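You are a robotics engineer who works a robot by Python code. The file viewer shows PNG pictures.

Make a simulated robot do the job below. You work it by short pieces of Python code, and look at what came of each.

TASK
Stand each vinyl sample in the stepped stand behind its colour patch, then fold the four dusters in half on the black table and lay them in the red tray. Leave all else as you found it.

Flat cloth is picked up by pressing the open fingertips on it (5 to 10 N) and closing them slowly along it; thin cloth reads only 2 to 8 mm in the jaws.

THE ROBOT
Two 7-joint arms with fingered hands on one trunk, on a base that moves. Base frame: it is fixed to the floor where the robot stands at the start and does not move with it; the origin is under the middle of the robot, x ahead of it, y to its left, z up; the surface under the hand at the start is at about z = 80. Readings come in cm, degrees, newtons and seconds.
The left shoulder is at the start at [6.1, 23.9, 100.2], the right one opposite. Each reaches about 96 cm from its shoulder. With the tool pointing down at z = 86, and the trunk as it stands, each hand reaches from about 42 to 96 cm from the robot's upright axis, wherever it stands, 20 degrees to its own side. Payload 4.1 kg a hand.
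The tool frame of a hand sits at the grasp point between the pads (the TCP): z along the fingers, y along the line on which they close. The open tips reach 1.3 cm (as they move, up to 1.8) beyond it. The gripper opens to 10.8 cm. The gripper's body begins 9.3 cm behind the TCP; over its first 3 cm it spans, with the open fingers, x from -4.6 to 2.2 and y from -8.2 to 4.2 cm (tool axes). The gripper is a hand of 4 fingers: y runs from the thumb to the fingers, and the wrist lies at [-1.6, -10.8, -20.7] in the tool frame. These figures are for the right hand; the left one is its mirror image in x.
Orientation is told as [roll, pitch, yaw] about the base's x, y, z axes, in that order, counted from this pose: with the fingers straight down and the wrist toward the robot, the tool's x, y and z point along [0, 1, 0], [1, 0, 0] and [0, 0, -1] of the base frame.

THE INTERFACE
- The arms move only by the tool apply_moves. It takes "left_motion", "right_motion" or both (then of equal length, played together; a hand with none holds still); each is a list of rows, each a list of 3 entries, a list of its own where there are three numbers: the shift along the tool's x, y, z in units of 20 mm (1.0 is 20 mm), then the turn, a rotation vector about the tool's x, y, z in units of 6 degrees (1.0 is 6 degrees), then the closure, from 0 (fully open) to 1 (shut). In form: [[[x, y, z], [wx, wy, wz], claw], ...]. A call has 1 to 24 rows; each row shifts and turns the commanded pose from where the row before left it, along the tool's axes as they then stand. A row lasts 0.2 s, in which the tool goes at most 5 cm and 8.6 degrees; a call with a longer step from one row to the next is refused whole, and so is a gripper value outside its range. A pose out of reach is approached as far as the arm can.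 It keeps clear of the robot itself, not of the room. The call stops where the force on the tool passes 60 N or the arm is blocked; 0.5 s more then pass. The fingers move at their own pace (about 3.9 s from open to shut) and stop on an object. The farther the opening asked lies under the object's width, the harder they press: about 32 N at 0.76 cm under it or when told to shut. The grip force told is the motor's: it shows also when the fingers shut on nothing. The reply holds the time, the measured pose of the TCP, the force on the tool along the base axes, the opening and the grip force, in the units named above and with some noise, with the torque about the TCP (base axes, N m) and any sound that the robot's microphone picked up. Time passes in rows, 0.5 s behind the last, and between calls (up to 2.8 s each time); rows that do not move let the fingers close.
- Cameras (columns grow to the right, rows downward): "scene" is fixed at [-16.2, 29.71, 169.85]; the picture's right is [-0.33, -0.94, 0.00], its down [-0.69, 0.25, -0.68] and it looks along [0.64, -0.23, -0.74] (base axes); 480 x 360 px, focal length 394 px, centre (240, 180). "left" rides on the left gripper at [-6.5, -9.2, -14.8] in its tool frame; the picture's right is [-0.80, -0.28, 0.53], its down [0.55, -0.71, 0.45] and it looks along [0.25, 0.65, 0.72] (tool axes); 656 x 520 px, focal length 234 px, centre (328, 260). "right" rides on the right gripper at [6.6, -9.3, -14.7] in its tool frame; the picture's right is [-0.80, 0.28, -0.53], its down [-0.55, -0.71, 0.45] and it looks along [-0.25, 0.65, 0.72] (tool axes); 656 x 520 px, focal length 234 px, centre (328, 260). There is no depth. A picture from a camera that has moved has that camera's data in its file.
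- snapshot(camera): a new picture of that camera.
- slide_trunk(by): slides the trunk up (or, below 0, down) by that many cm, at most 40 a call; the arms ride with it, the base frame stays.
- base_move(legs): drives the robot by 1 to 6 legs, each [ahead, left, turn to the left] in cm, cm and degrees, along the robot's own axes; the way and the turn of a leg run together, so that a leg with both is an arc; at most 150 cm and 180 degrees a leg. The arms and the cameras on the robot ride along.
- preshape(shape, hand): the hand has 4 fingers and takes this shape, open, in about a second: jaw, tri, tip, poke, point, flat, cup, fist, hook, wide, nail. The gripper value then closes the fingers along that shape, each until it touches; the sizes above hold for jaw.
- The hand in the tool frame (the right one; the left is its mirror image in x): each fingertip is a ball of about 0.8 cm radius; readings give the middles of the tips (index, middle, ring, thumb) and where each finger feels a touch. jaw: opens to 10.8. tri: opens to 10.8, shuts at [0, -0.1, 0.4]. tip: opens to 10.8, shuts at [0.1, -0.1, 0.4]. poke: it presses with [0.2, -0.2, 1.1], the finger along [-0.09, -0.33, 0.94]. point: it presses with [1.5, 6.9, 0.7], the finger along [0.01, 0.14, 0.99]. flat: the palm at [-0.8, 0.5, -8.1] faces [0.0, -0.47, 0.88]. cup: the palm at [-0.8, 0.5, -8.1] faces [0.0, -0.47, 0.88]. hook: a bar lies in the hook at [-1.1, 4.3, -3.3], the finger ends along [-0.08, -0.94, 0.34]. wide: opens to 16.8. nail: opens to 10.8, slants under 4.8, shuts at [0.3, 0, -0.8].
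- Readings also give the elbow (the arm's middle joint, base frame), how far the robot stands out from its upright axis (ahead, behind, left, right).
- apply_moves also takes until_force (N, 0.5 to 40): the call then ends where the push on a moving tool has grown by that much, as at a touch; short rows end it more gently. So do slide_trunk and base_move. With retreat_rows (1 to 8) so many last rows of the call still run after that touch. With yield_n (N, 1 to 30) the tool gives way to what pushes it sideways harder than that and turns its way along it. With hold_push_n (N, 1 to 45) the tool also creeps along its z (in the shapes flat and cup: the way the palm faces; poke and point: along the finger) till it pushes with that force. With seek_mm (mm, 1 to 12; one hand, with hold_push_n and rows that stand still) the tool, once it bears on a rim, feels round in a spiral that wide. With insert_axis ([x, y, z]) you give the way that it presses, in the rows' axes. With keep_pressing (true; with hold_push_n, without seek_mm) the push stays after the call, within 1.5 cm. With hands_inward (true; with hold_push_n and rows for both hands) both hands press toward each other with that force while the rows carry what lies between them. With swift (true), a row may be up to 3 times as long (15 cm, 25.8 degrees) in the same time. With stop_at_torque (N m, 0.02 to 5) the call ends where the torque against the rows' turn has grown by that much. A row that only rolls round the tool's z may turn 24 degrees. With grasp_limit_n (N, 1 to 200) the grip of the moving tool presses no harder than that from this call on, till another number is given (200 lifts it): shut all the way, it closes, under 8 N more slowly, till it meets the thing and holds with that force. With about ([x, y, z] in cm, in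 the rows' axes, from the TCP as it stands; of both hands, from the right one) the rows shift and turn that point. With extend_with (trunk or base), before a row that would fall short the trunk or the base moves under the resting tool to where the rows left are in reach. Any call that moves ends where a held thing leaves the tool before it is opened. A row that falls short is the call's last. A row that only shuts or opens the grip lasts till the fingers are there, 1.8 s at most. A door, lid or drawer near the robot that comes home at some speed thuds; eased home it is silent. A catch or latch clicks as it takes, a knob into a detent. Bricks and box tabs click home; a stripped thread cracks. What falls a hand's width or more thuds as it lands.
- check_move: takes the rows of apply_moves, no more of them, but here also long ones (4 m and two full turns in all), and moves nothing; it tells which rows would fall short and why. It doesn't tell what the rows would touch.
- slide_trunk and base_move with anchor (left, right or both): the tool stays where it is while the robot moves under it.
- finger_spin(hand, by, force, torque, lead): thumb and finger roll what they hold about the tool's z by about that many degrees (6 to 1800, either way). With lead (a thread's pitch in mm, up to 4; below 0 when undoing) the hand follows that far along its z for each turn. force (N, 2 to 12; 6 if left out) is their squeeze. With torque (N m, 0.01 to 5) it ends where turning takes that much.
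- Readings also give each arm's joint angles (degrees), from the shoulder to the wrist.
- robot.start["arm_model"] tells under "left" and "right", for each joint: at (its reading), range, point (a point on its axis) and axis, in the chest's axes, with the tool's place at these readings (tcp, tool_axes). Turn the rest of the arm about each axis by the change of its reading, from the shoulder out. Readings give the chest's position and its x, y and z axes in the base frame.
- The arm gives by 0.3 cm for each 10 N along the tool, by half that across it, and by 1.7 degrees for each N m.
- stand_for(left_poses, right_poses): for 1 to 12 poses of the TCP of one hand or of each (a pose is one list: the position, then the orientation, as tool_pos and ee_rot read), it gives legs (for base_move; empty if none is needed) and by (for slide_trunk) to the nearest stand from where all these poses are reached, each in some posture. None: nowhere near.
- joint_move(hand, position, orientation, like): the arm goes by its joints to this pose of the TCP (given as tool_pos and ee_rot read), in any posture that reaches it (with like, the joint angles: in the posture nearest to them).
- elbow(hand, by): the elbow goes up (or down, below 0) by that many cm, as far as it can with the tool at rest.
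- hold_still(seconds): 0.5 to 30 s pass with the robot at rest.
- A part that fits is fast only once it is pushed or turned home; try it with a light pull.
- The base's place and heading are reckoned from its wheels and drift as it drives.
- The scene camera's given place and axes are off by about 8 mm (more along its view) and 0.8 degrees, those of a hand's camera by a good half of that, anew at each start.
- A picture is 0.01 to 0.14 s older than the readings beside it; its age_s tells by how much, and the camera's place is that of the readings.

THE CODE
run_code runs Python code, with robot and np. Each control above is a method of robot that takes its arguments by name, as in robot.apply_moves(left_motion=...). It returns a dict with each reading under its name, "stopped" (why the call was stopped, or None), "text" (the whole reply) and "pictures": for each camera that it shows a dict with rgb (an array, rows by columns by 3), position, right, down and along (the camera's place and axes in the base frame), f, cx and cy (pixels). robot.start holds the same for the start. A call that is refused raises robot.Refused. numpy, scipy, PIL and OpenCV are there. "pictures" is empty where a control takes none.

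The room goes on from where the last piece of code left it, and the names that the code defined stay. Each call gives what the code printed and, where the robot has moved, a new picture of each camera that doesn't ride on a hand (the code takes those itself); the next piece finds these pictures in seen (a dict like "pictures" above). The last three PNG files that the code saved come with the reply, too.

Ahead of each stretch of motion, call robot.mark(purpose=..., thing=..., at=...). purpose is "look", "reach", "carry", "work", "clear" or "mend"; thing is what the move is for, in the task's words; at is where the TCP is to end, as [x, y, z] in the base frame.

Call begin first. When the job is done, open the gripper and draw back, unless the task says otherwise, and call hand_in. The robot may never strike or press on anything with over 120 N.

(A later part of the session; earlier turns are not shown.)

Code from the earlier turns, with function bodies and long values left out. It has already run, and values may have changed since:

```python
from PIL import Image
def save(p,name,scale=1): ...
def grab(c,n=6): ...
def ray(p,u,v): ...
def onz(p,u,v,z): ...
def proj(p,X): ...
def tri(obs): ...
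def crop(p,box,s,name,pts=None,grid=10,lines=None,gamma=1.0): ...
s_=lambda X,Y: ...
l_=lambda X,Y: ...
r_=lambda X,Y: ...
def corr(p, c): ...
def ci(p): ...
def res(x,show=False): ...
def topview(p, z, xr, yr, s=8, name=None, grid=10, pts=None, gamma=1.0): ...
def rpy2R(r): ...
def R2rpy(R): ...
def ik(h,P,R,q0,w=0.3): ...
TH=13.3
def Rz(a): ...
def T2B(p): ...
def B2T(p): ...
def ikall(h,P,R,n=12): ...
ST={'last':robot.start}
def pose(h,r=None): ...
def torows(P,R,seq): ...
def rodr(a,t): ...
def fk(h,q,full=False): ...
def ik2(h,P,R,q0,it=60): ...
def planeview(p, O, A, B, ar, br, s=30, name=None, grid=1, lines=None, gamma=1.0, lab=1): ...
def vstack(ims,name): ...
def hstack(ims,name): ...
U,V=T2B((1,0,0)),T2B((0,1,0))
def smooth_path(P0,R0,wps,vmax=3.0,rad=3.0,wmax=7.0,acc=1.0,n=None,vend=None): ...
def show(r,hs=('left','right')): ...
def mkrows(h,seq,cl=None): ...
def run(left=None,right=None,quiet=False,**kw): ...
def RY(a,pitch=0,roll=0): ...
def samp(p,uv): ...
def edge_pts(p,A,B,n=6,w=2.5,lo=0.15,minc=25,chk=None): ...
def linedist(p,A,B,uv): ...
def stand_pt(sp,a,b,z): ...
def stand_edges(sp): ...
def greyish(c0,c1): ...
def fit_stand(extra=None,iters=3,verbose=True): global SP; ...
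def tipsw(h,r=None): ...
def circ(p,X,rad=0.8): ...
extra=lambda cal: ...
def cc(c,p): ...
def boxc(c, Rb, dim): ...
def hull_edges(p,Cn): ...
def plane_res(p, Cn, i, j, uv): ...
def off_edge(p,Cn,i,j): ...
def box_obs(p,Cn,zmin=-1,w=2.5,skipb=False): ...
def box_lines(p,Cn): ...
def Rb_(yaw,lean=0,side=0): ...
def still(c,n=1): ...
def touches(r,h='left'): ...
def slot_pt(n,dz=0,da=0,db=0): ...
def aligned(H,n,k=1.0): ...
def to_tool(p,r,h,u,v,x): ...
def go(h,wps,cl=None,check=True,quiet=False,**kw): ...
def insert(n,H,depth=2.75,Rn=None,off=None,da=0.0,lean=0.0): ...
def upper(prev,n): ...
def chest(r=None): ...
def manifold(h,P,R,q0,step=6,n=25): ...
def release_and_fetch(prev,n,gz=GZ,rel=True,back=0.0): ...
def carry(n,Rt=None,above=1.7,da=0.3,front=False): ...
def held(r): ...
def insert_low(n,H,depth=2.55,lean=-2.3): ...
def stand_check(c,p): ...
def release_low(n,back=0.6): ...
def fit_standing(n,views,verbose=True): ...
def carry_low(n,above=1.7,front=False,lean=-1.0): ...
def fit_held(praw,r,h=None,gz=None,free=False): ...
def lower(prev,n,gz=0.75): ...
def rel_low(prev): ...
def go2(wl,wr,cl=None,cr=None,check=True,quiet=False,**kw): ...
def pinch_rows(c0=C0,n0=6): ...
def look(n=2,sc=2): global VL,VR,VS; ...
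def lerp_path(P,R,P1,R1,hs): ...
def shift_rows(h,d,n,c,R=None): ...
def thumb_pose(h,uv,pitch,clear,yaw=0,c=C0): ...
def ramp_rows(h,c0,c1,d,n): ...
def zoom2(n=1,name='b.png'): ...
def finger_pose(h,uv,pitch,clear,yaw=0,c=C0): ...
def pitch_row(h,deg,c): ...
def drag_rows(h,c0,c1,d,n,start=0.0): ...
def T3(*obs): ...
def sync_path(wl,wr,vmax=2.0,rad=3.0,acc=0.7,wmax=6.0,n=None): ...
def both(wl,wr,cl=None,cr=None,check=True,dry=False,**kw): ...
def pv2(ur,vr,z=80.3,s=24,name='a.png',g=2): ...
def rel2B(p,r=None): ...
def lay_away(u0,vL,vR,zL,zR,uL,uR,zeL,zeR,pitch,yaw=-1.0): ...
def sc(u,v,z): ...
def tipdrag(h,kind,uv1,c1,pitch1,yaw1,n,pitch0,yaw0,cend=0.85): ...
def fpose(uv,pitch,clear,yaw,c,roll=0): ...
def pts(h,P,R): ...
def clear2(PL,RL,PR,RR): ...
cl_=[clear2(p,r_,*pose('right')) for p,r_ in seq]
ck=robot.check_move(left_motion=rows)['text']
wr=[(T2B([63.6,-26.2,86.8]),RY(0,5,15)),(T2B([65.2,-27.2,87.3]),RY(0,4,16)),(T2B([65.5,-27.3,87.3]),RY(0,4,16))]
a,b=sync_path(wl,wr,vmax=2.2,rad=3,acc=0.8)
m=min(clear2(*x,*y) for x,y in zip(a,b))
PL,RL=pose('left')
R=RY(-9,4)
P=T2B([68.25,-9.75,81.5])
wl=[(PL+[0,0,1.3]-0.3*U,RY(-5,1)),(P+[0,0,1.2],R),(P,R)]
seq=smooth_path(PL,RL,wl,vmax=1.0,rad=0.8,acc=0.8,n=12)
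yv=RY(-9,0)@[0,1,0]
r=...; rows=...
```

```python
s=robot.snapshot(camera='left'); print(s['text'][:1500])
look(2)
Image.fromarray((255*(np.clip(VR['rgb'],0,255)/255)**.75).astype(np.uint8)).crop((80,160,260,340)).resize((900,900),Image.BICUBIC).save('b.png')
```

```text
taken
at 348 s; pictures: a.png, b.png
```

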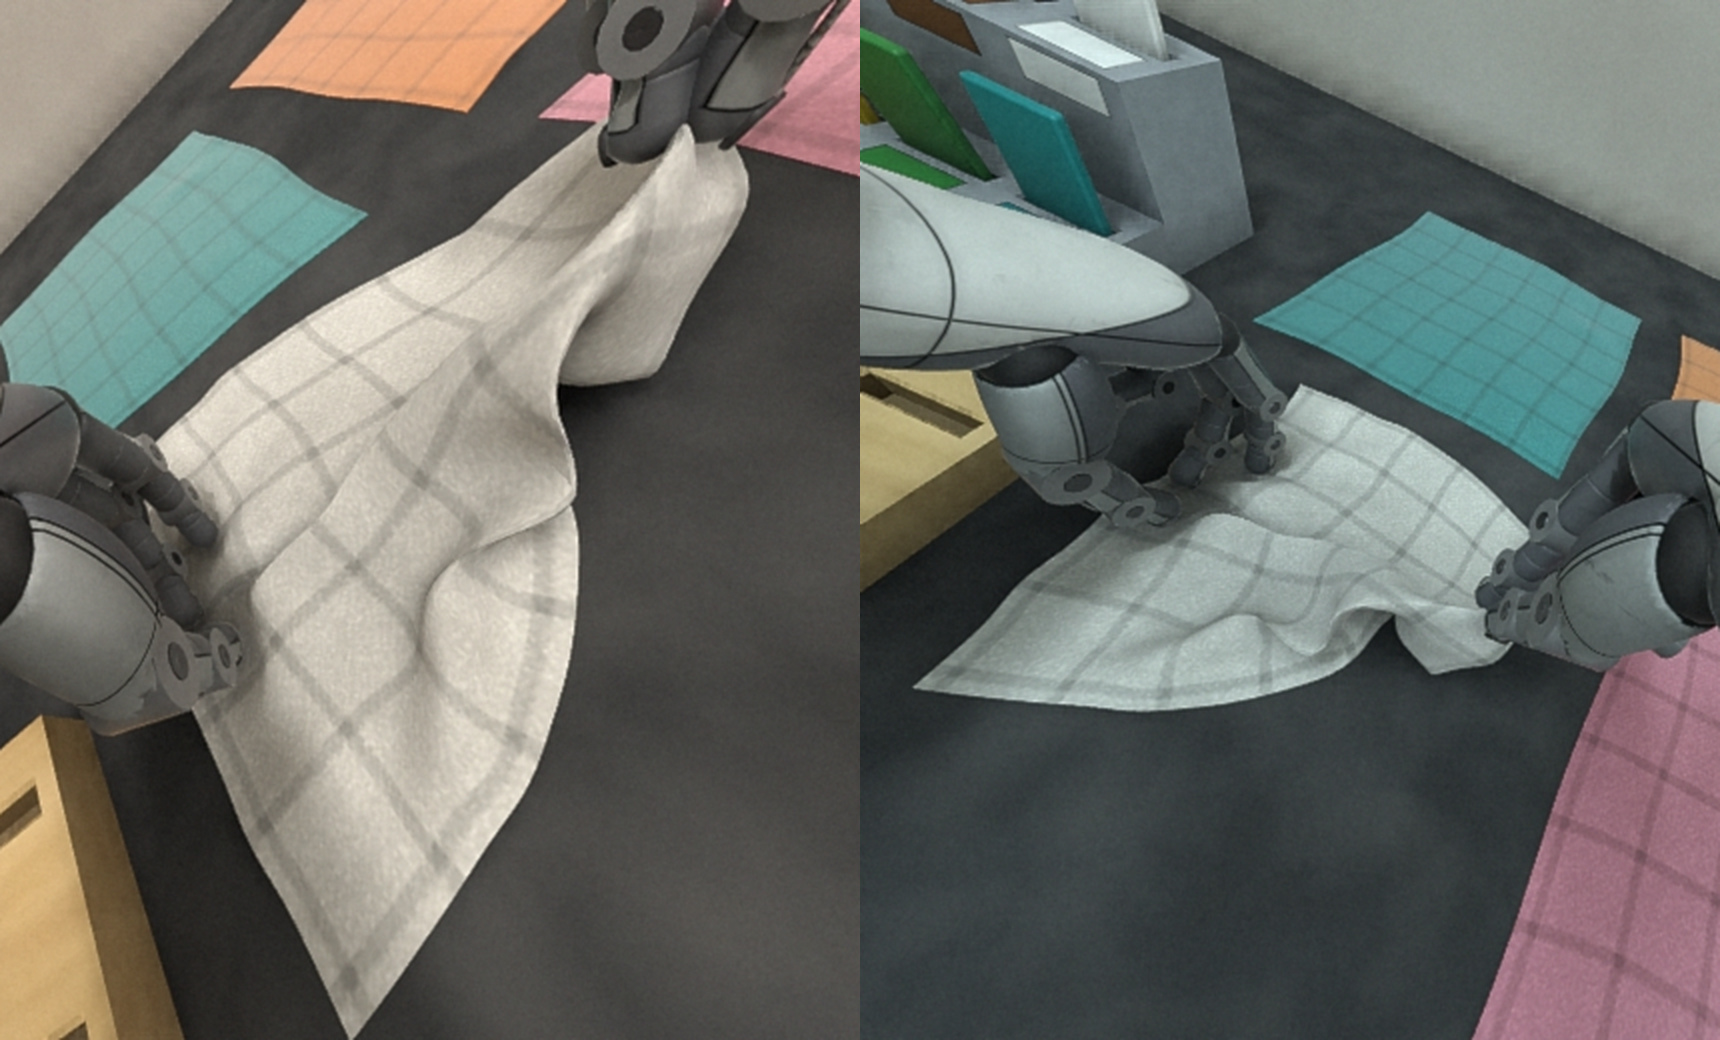

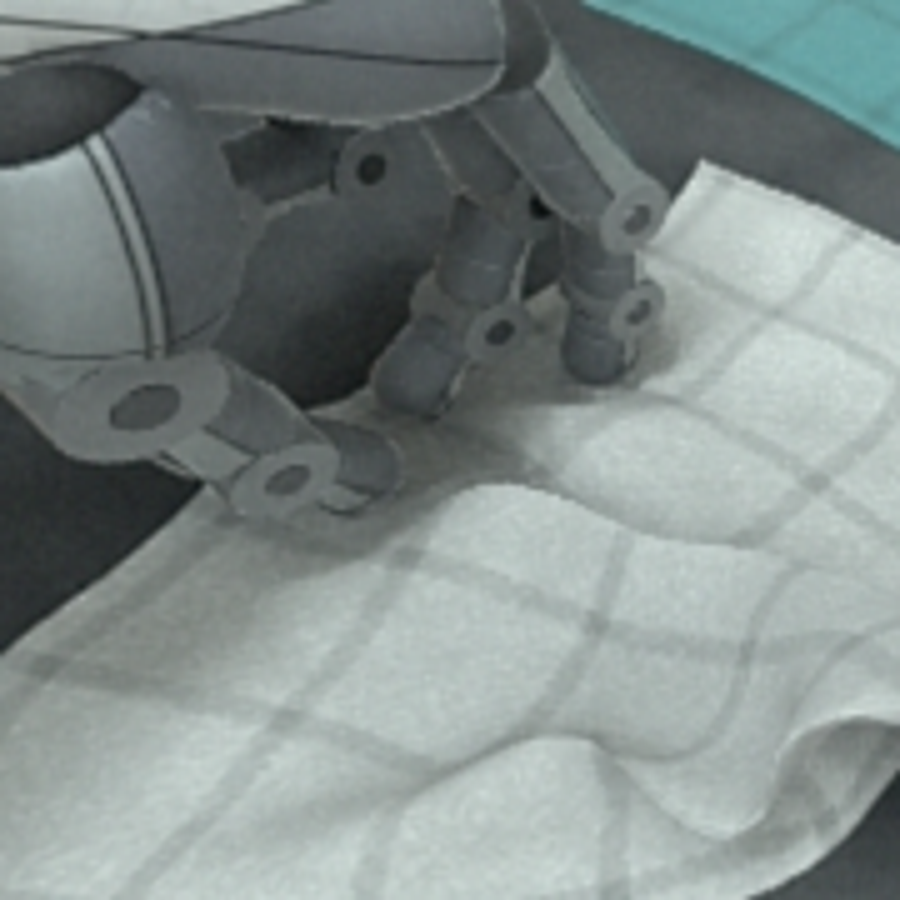

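```python
PL,RL=pose('left')
P,R=fpose((71.3,-10.7),5,0.2,-9,0.66)
print(np.round(B2T(P),2))
wl=[(PL+[0,0,1.3]+0.3*U,RY(-9,4)),(P+[0,0,1.2],R),(P,R)]
seq=smooth_path(PL,RL,wl,vmax=1.0,rad=0.6,acc=0.8,n=8)
rows=mkrows('left',seq,[0.7,0.62,0.6,0.6,0.64,0.66,0.66,0.66])
robot.mark(purpose='mend',thing='white duster',at=[float(x) for x in P])
r=run(left=rows); print(r['left_fingertips'])
look(2)
Image.fromarray((255*(np.clip(VR['rgb'],0,255)/255)**.75).astype(np.uint8)).crop((80,160,260,340)).resize((900,900),Image.BICUBIC).save('b.png')
```

```text
[ 68.76 -10.3   81.63]
t 350.4 stopped: None
left T [ 68.71 -10.3   81.57] rot [0.1, 5.7, 4.3] F [1.0, -0.3, 1.4] w 3.73 gf 0.0 q [96, 51, -93, 113, 64, -64, 83]
[[-0.92, 2.58, 0.4], [0.84, 2.6, 0.35], [2.67, -0.8, -5.93], [0.25, -2.72, 0.25]]
at 350 s; pictures: scene, a.png, b.png
```

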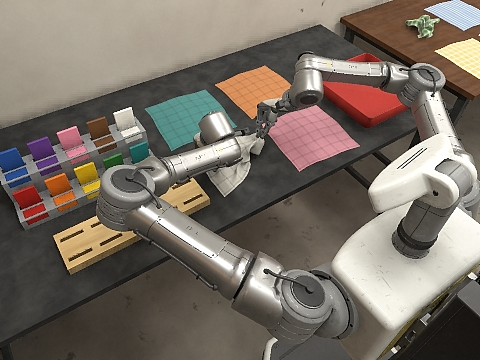

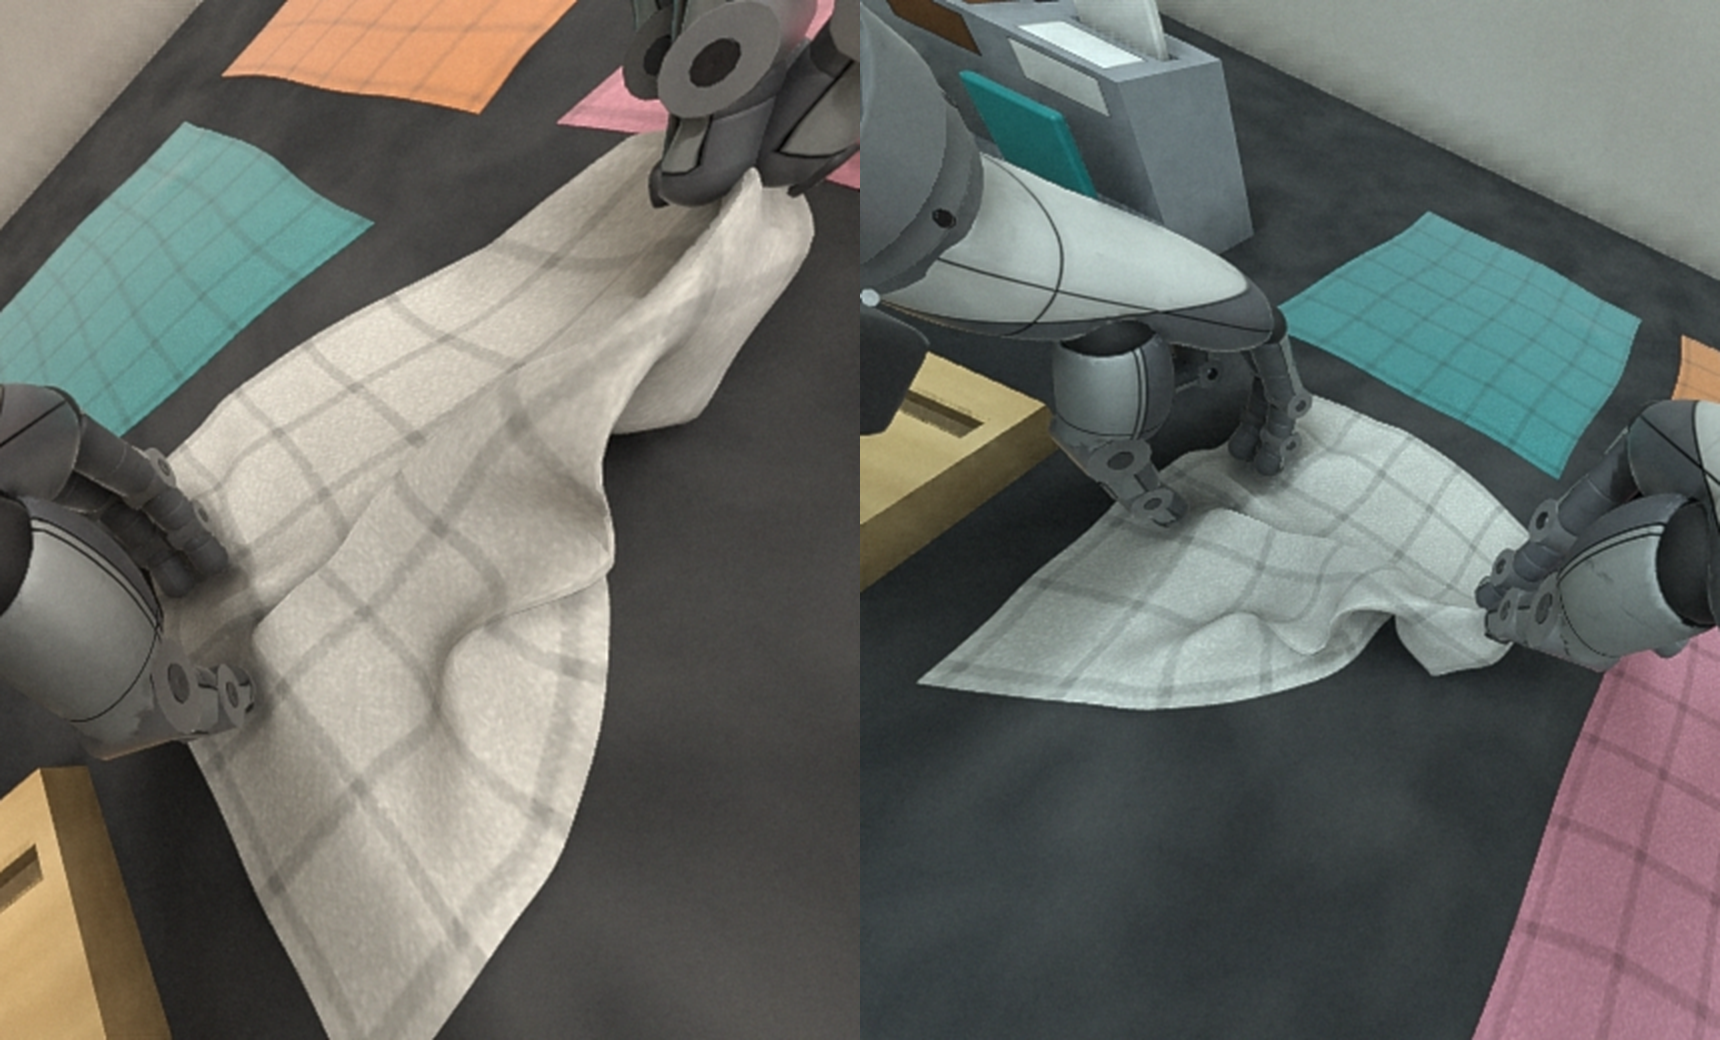

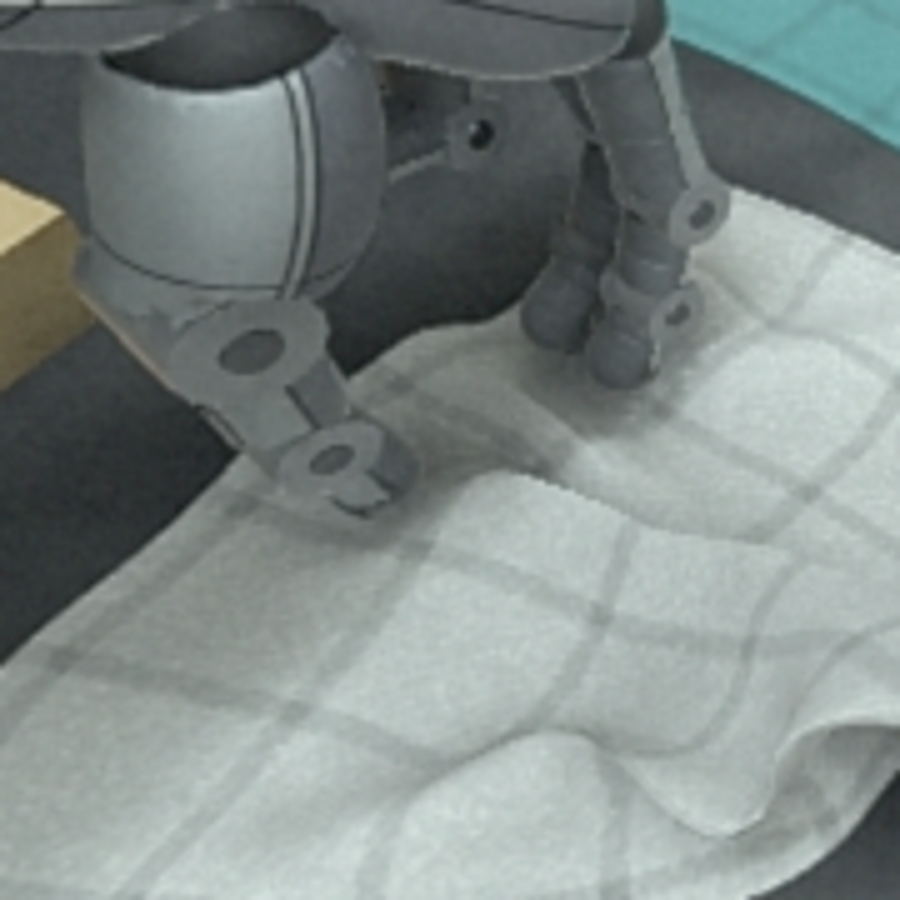

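```python
robot.mark(purpose='work',thing='white duster',at=[float(x) for x in pose('left')[0]-3.2*yv])
rows=still(0.66,4)+shift_rows('left',-3.2*yv,8,0.66)
r=run(left=rows,hold_push_n=5); print(r['left_fingertips'])
def zl(n=2):
    global VL,VR
    VL,VR=cc('left',grab('left',n)),cc('right',grab('right',n))
    g=lambda p,c,h,s=760:Image.fromarray((255*(np.clip(p['rgb'],0,255)/255)**.75).astype(np.uint8)).crop((int(c[0]-h),int(c[1]-h),int(c[0]+h),int(c[1]+h))).resize((s,s),Image.BICUBIC)
    X=pose('left')[0]
    hstack([g(VR,proj(VR,X),70),g(VL,proj(VL,X)+[20,0],85)],'b.png')
zl()
```

```text
t 353.3 stopped: None
left T [65.66 -9.76 81.64] rot [0.0, 5.3, 4.5] F [5.4, 1.0, 6.2] w 3.8 gf 0.1 q [95, 54, -93, 119, 62, -66, 87]
[[-0.97, 2.91, 0.51], [0.84, 2.6, 0.35], [2.67, -0.8, -5.93], [0.25, -2.72, 0.25]]
at 354 s; pictures: scene, b.png
```

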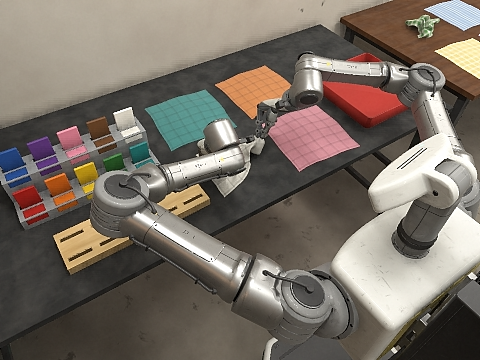

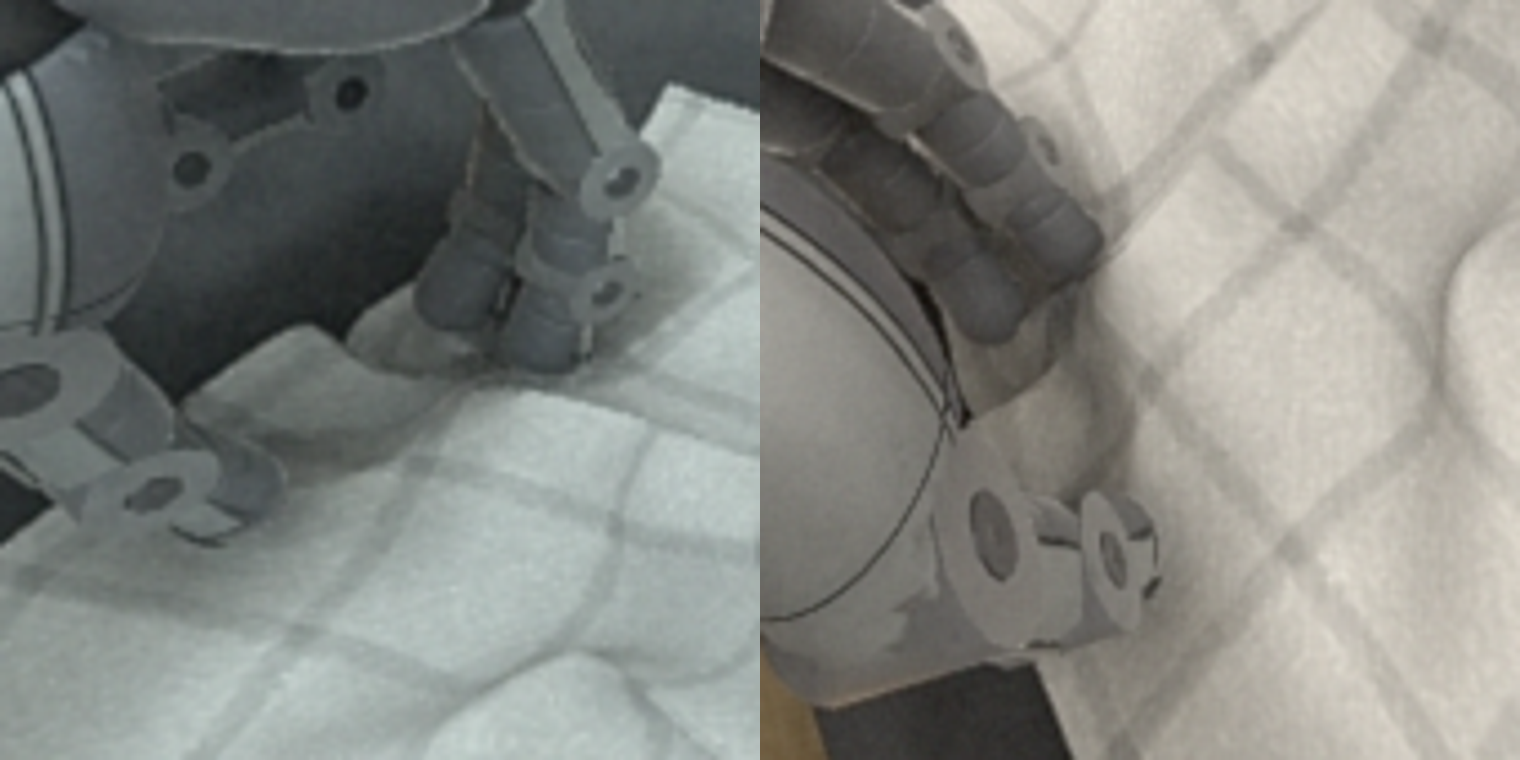

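```python
xv=RY(-9,0)@[1,0,0]
rows=still(0.66,1)+shift_rows('left',-1.8*yv+0.3*xv,5,0.66)
r=run(left=rows,hold_push_n=5); print(r['left_fingertips']); zl()
```

```text
t 355.2 stopped: None
left T [63.91 -9.22 81.6 ] rot [0.0, 5.4, 4.4] F [3.8, 0.2, 4.5] w 3.73 gf 0.2 q [95, 55, -93, 123, 61, -67, 89]
[[-0.85, 2.69, 0.56], [0.84, 2.6, 0.35], [2.67, -0.8, -5.93], [0.25, -2.72, 0.25]]
at 355 s; pictures: scene, b.png
```

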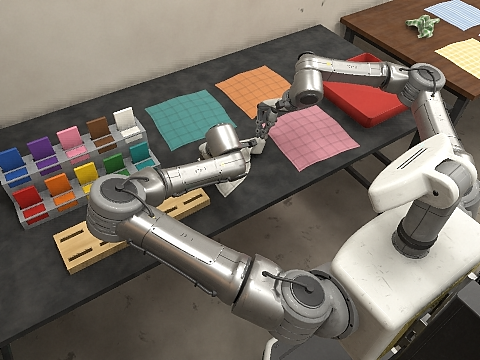

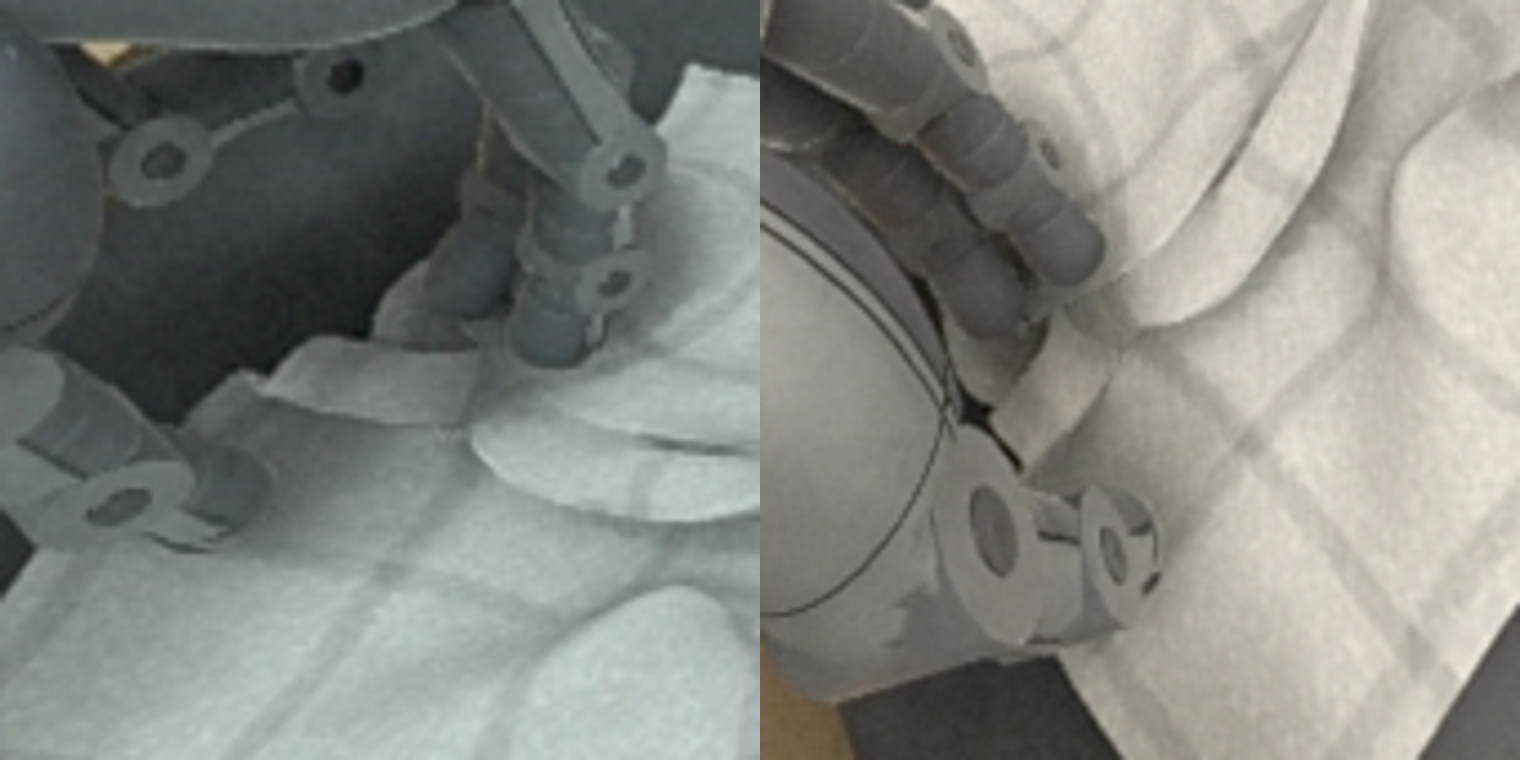

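```python
R=pose('left')[1]
ax=R.T@xv
def rowp(d,dp,c): return [list(map(float,R.T@np.array(d)/2)),list(map(float,ax*dp/6)),float(c)]
rows=[rowp(0.3*yv+[0,0,0.05],0,c) for c in (0.71,0.76,0.80)]+[rowp([0,0,-0.12],-2.5,0.80),rowp([0,0,-0.12],-2.5,0.80),rowp([0,0,0],0,0.80)]+[rowp(-0.2*yv,0,c) for c in (0.85,0.9,0.95,1.0)]+still(1.0,3)
print(np.round(xv,2),np.round(V,2))
r=run(left=rows,hold_push_n=5,grasp_limit_n=18); print(r['left_fingertips']); zl()
```

```text
[-0.07  1.    0.  ] [-0.23  0.97  0.  ]
t 358.4 stopped: None
left T [63.95 -9.23 81.37] rot [-0.2, 0.7, 4.4] F [3.6, 2.3, 5.9] w 0.82 gf 18.5 q [92, 56, -93, 126, 53, -68, 93]
  | left_mean force: [3.64, 2.35, 5.98]
  | right_mean force: [0.32, 0.64, -1.3]
[[-0.91, 1.39, 0.37], [0.97, 0.95, 0.32], [2.78, -0.38, -7.07], [-0.22, -0.35, 0.06]]
at 359 s; pictures: scene, b.png
```

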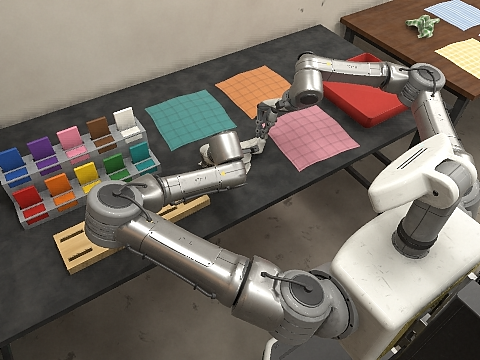

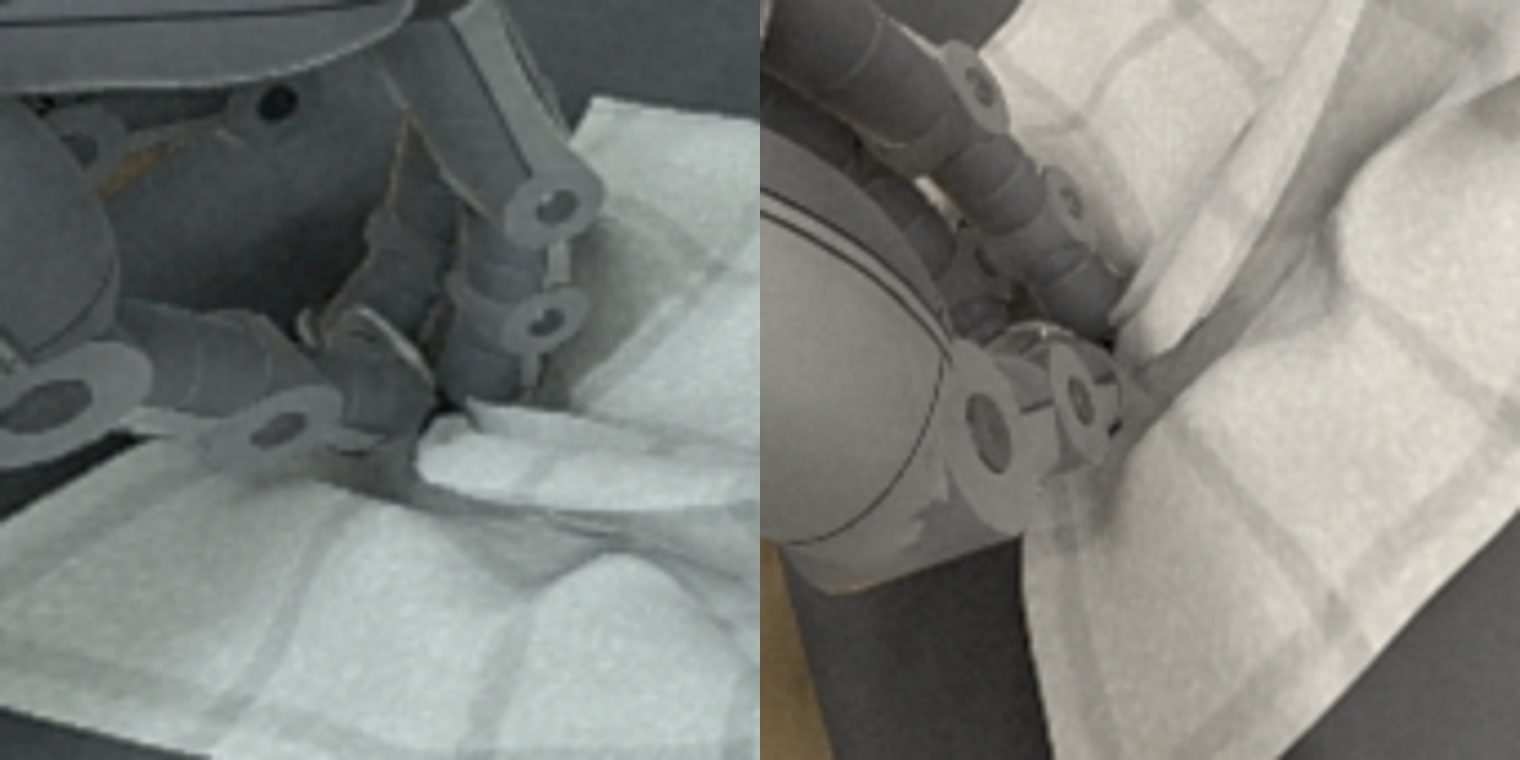

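```python
wl=[(T2B([64.2,-9.0,86]),RY(-6,0)),(T2B([68,-7.3,96]),RY(0,0))]
wr=[(T2B([65.8,-27.4,89.5]),RY(0,3,11)),(T2B([68,-27.5,96]),RY(0,0))]
robot.mark(purpose='work',thing='white duster',at=[float(x) for x in wl[-1][0]])
r=both(wl,wr,1.0,1.0,vmax=1.5,acc=0.5)
print(r['left_fingertips'])
look(3); Image.fromarray(VS['rgb'].astype(np.uint8)).crop((170,90,330,210)).resize((960,720),Image.BICUBIC).save('b.png')
```

```text
t 362.4 stopped: None
left T [67.9  -7.38 95.78] rot [0.1, 0.4, 12.9] F [1.3, -3.8, -1.7] w 0.66 gf 17.7 q [105, 58, -86, 116, 73, -75, 85]
right T [ 67.95 -27.39  96.07] rot [0.4, -0.3, 13.5] F [-1.8, 4.0, -1.7] w 0.0 gf 15.4 q [96, 54, -66, 93, -107, 83, -121]
[[-0.96, 1.31, 0.37], [0.97, 0.95, 0.32], [2.78, -0.38, -7.07], [-0.21, -0.33, 0.1]]
at 364 s; pictures: scene, a.png, b.png
```

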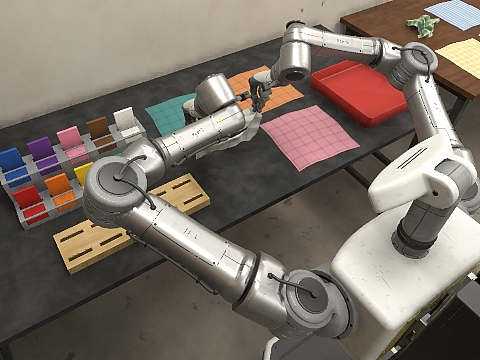

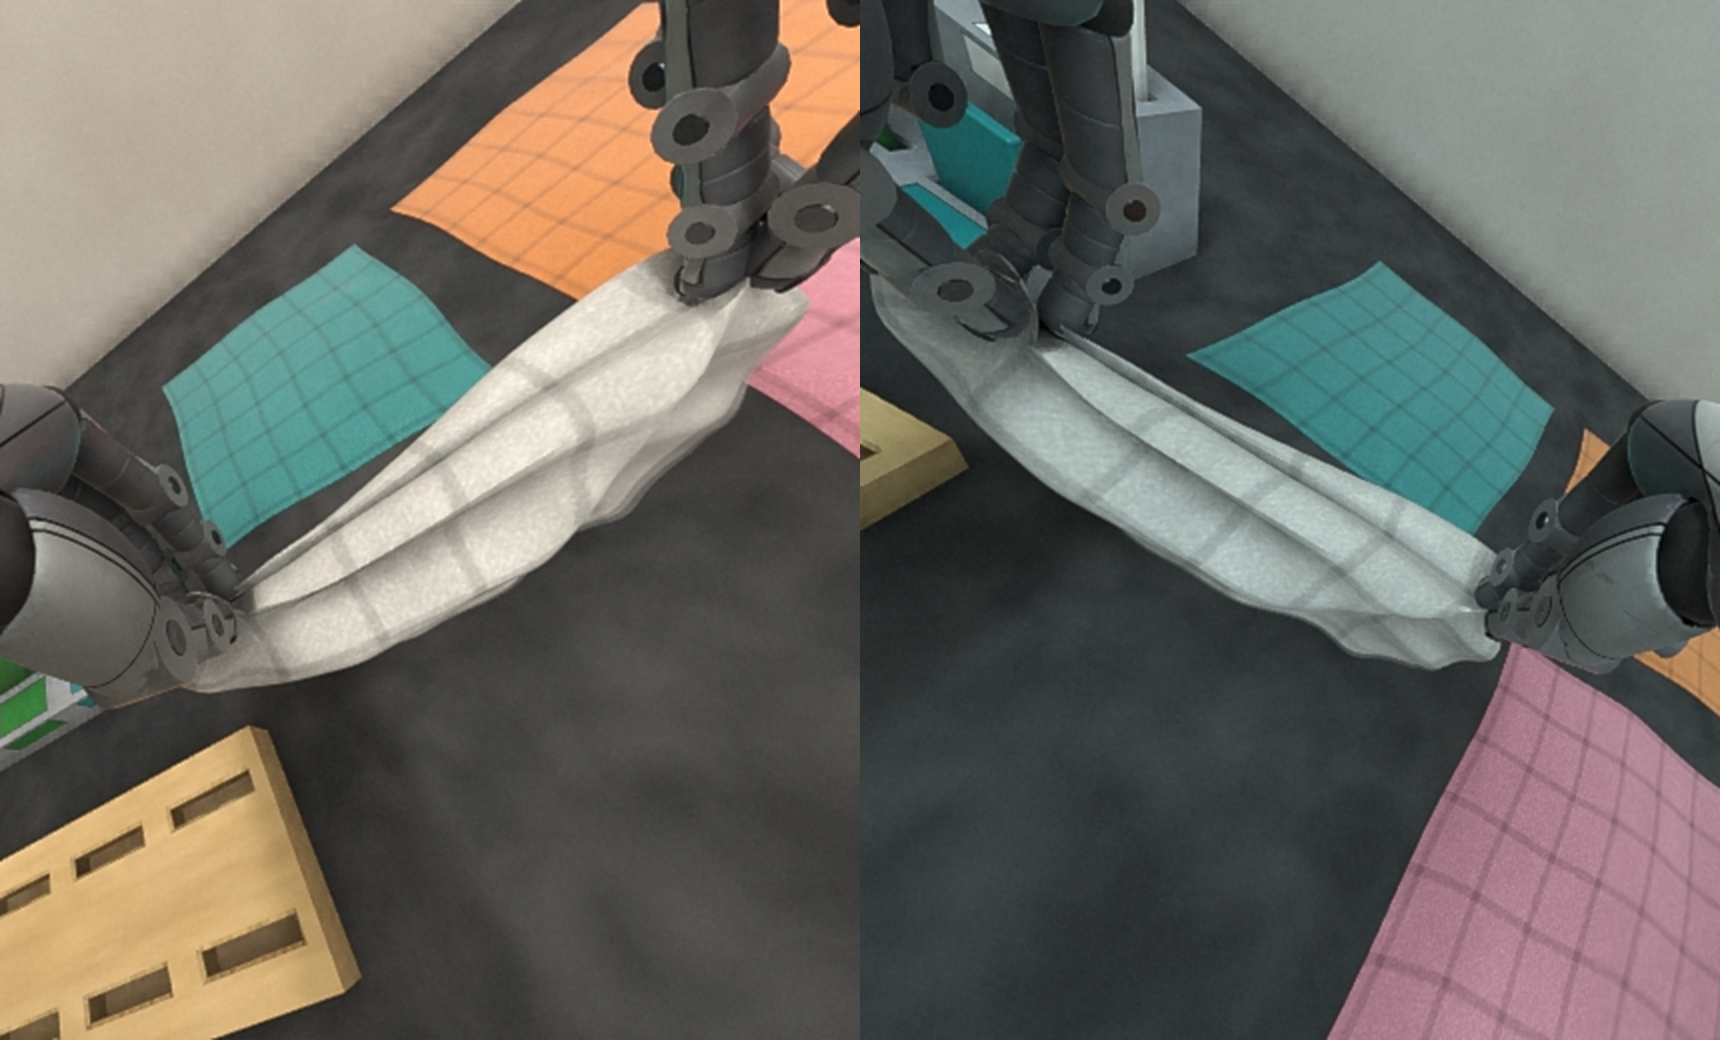

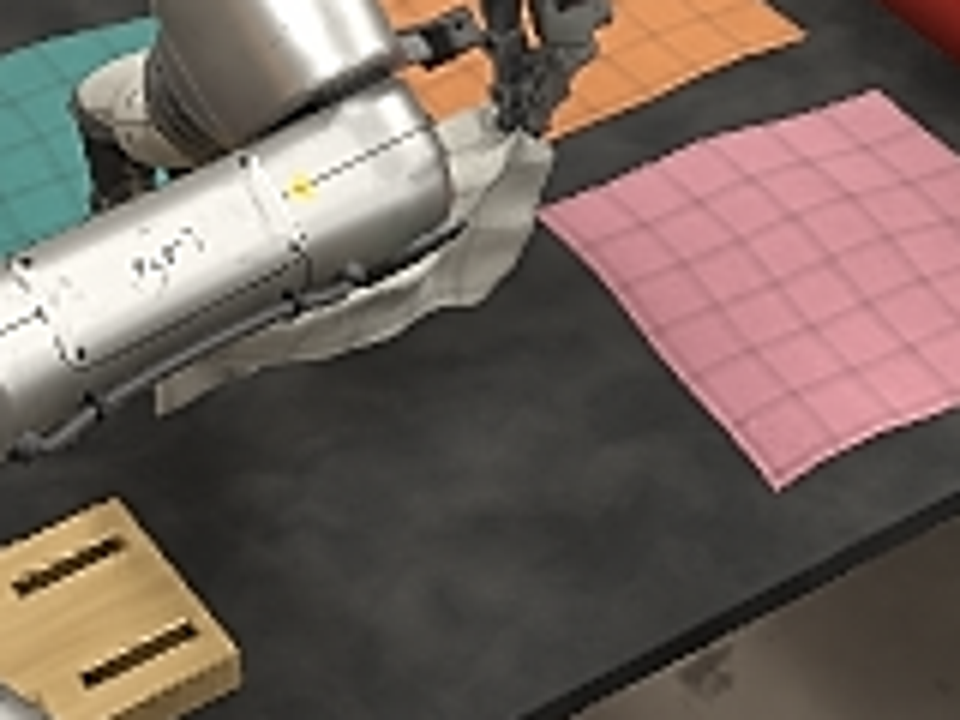

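```python
wl=[(T2B([61,-7.7,94.0]),RY(0,3)),(T2B([57,-7.8,91.2]),RY(0,5)),(T2B([59.3,-7.8,88.0]),RY(1,12)),(T2B([67.2,-7.8,82.9]),RY(4,26))]
wr=[(T2B([61,-27.1,96.0]),RY(0,3)),(T2B([57,-27.0,94.0]),RY(0,5)),(T2B([59.5,-27.0,90.6]),RY(1,12)),(T2B([69.7,-27.1,82.7]),RY(2,26))]
robot.mark(purpose='work',thing='white duster',at=[float(x) for x in wl[-1][0]])
r=both(wl,wr,1.0,1.0,vmax=1.7,acc=0.6,rad=3)
look(3); pv2((52,78),(-34,0),z=80.3,name='b.png')
```

```text
t 368.5 stopped: None
left T [67.28 -7.72 82.84] rot [0.2, 25.8, 17.6] F [2.6, -0.1, -1.2] w 0.59 gf 17.9 q [97, 49, -88, 101, 92, -75, 77]
right T [ 69.74 -27.29  82.68] rot [-0.4, 25.8, 15.1] F [0.6, -1.7, -0.2] w 0.0 gf 14.8 q [87, 42, -70, 68, -95, 86, -139]
at 368 s; pictures: scene, a.png, b.png
```

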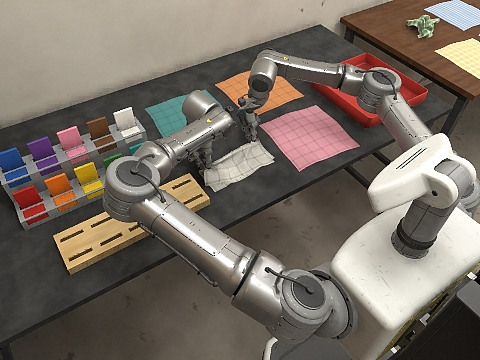

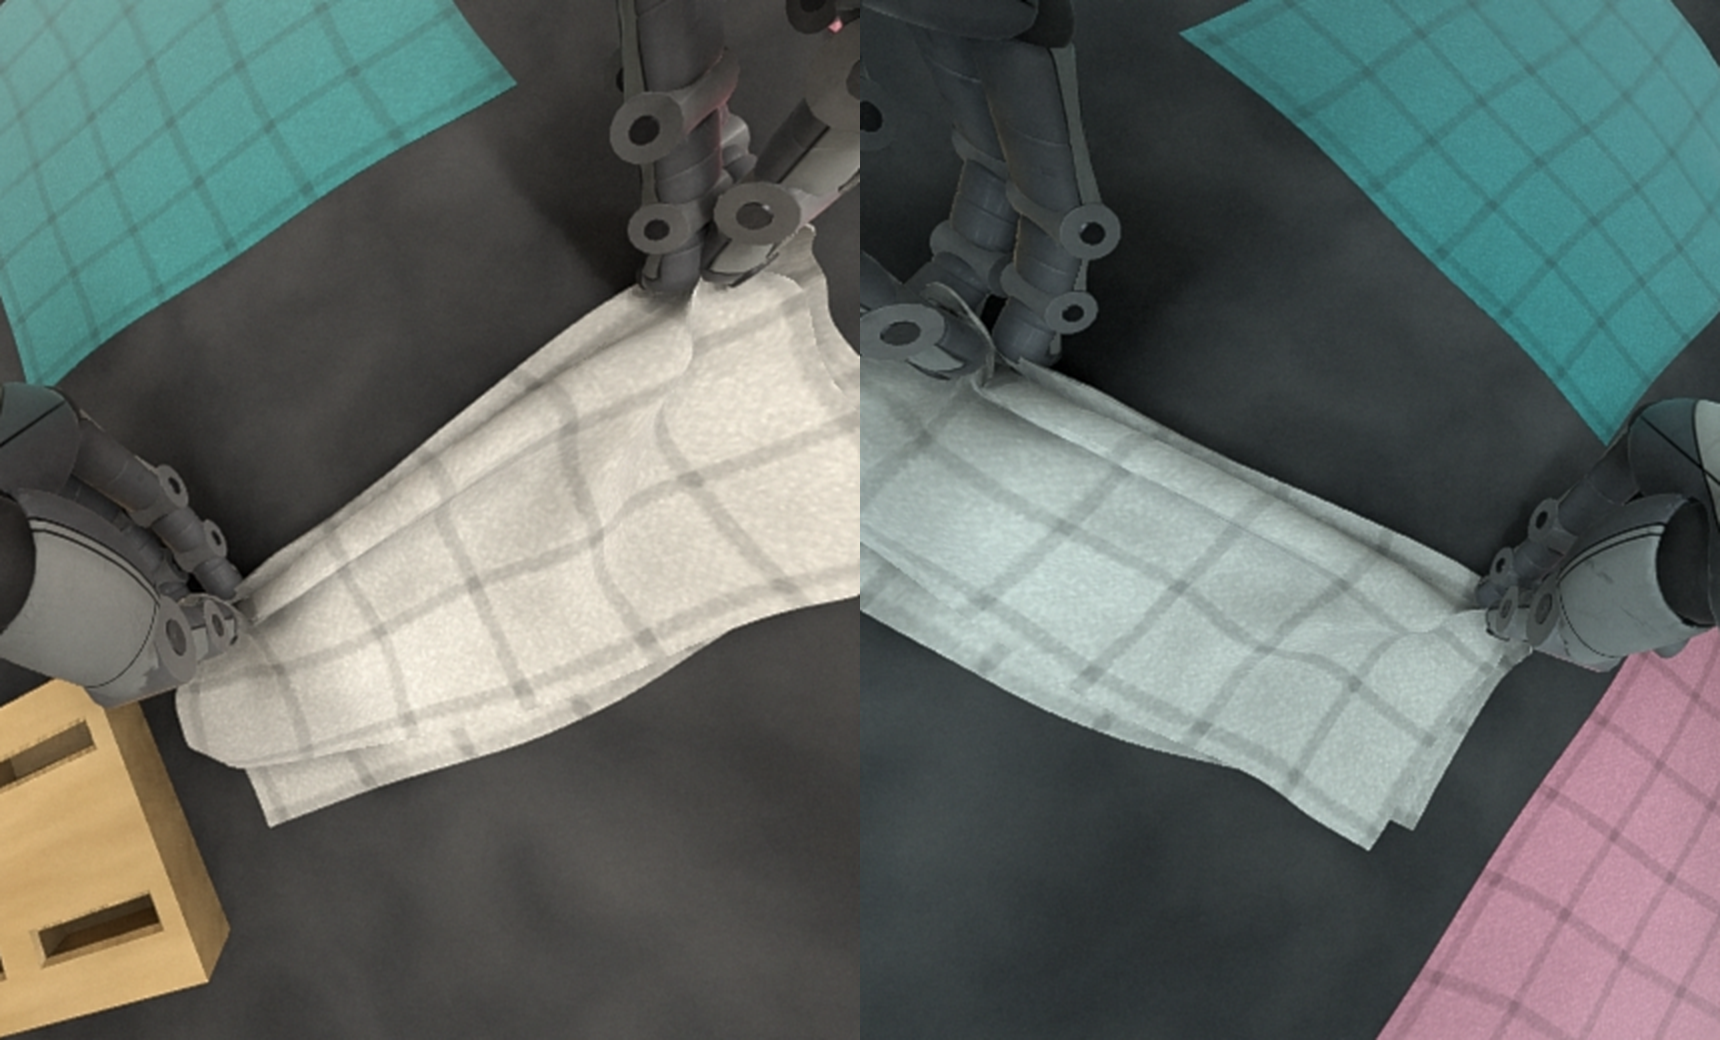

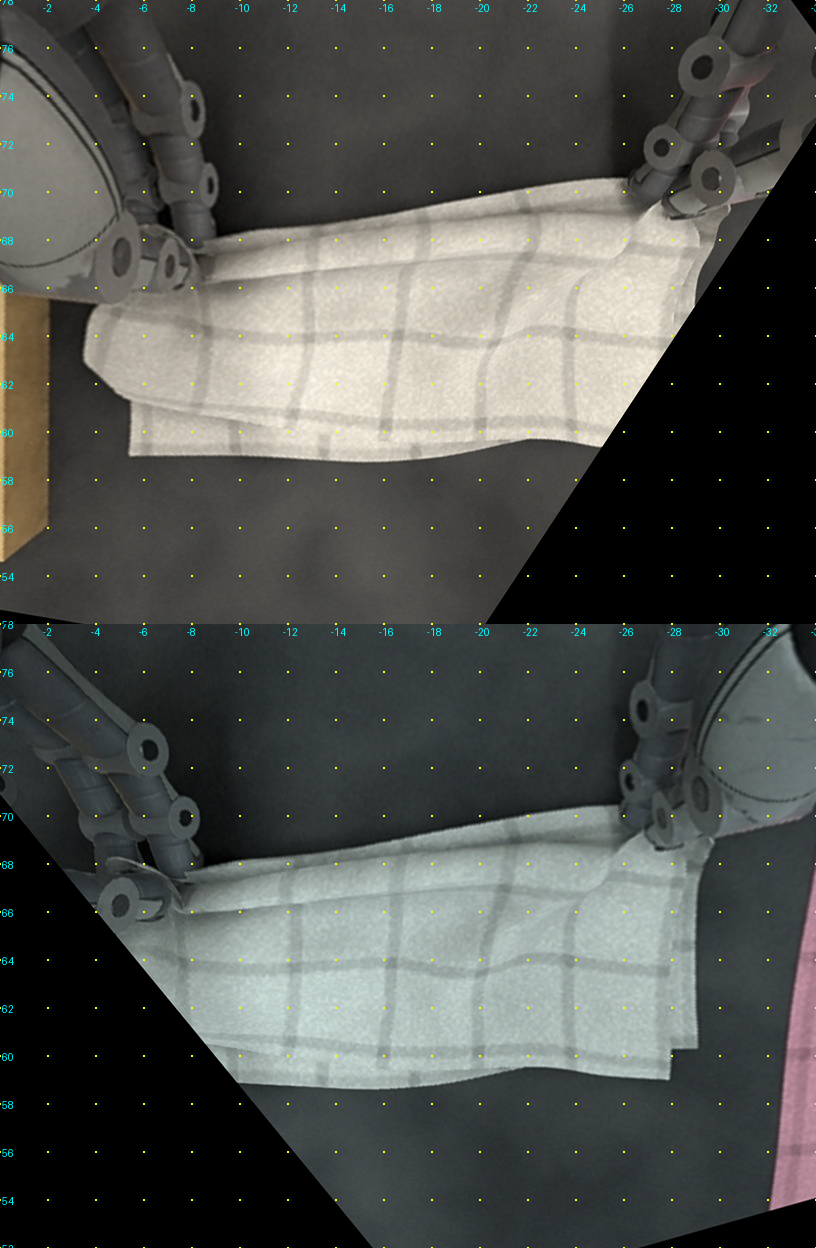

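```python
hd=ST['last']['robot x, y, heading'][2]; Rr=RY(hd-TH,4)
wl=[(T2B([64.5,-7.8,93.5]),RY(1,10)),(rel2B([64,-9.3,98.5]),Rr)]
wr=[(T2B([65.5,-27.1,95.5]),RY(0,10)),(rel2B([64,-28.5,101]),Rr)]
robot.mark(purpose='carry',thing='white duster',at=[float(x) for x in T2B([66,-70.3,98.5])])
r=both(wl,wr,1.0,1.0,vmax=2.3,acc=0.6,rad=3)
if r['stopped'] is None and r['left_grip_width']>0.1:
    r=robot.base_move(legs=[[0.0,-44.5,0.0]]); ST['last']=r; show(r); print(r['robot x, y, heading'],r['stands out'])
look(3)
def trayview(name='b.png'):
    ims=[[planeview(p,(0,0,z),U,V,(48,92),(-102,-58),14,None,2) for p in (VL,VR)] for z in (84.8,80.4)]
    o=Image.new('RGB',(ims[0][0].width*2,ims[0][0].height*2))
    for i in range(2):
        for j in range(2): o.paste(ims[i][j],(j*ims[0][0].width,i*ims[0][0].height))
    o.save(name)
trayview()
```

```text
t 373.5 stopped: None
left T [ 65.48 -27.09  98.46] rot [-0.1, 4.0, 12.1] F [-0.8, 1.6, -1.0] w 0.59 gf 17.5 q [114, 33, -83, 98, 83, -80, 91]
right T [ 65.22 -46.33 100.99] rot [-0.1, 4.4, 12.4] F [1.1, -0.6, -0.8] w 0.0 gf 15.0 q [91, 76, -60, 91, -94, 84, -143]
t 377.0 stopped: None
left T [ 65.07 -70.93  98.47] rot [-0.1, 4.0, 11.8] F [0.0, -0.3, 0.1] w 0.59 gf 17.7 q [114, 33, -83, 98, 83, -80, 91]
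right T [ 64.67 -90.17 101.  ] rot [-0.1, 4.4, 12.0] F [-1.4, 0.9, -0.6] w 0.0 gf 14.8 q [91, 76, -60, 91, -94, 84, -143]
[15.48, -58.3, 12.3] [70.0, 29.0, 32.0, 60.0]
at 378 s; pictures: scene, a.png, b.png
```

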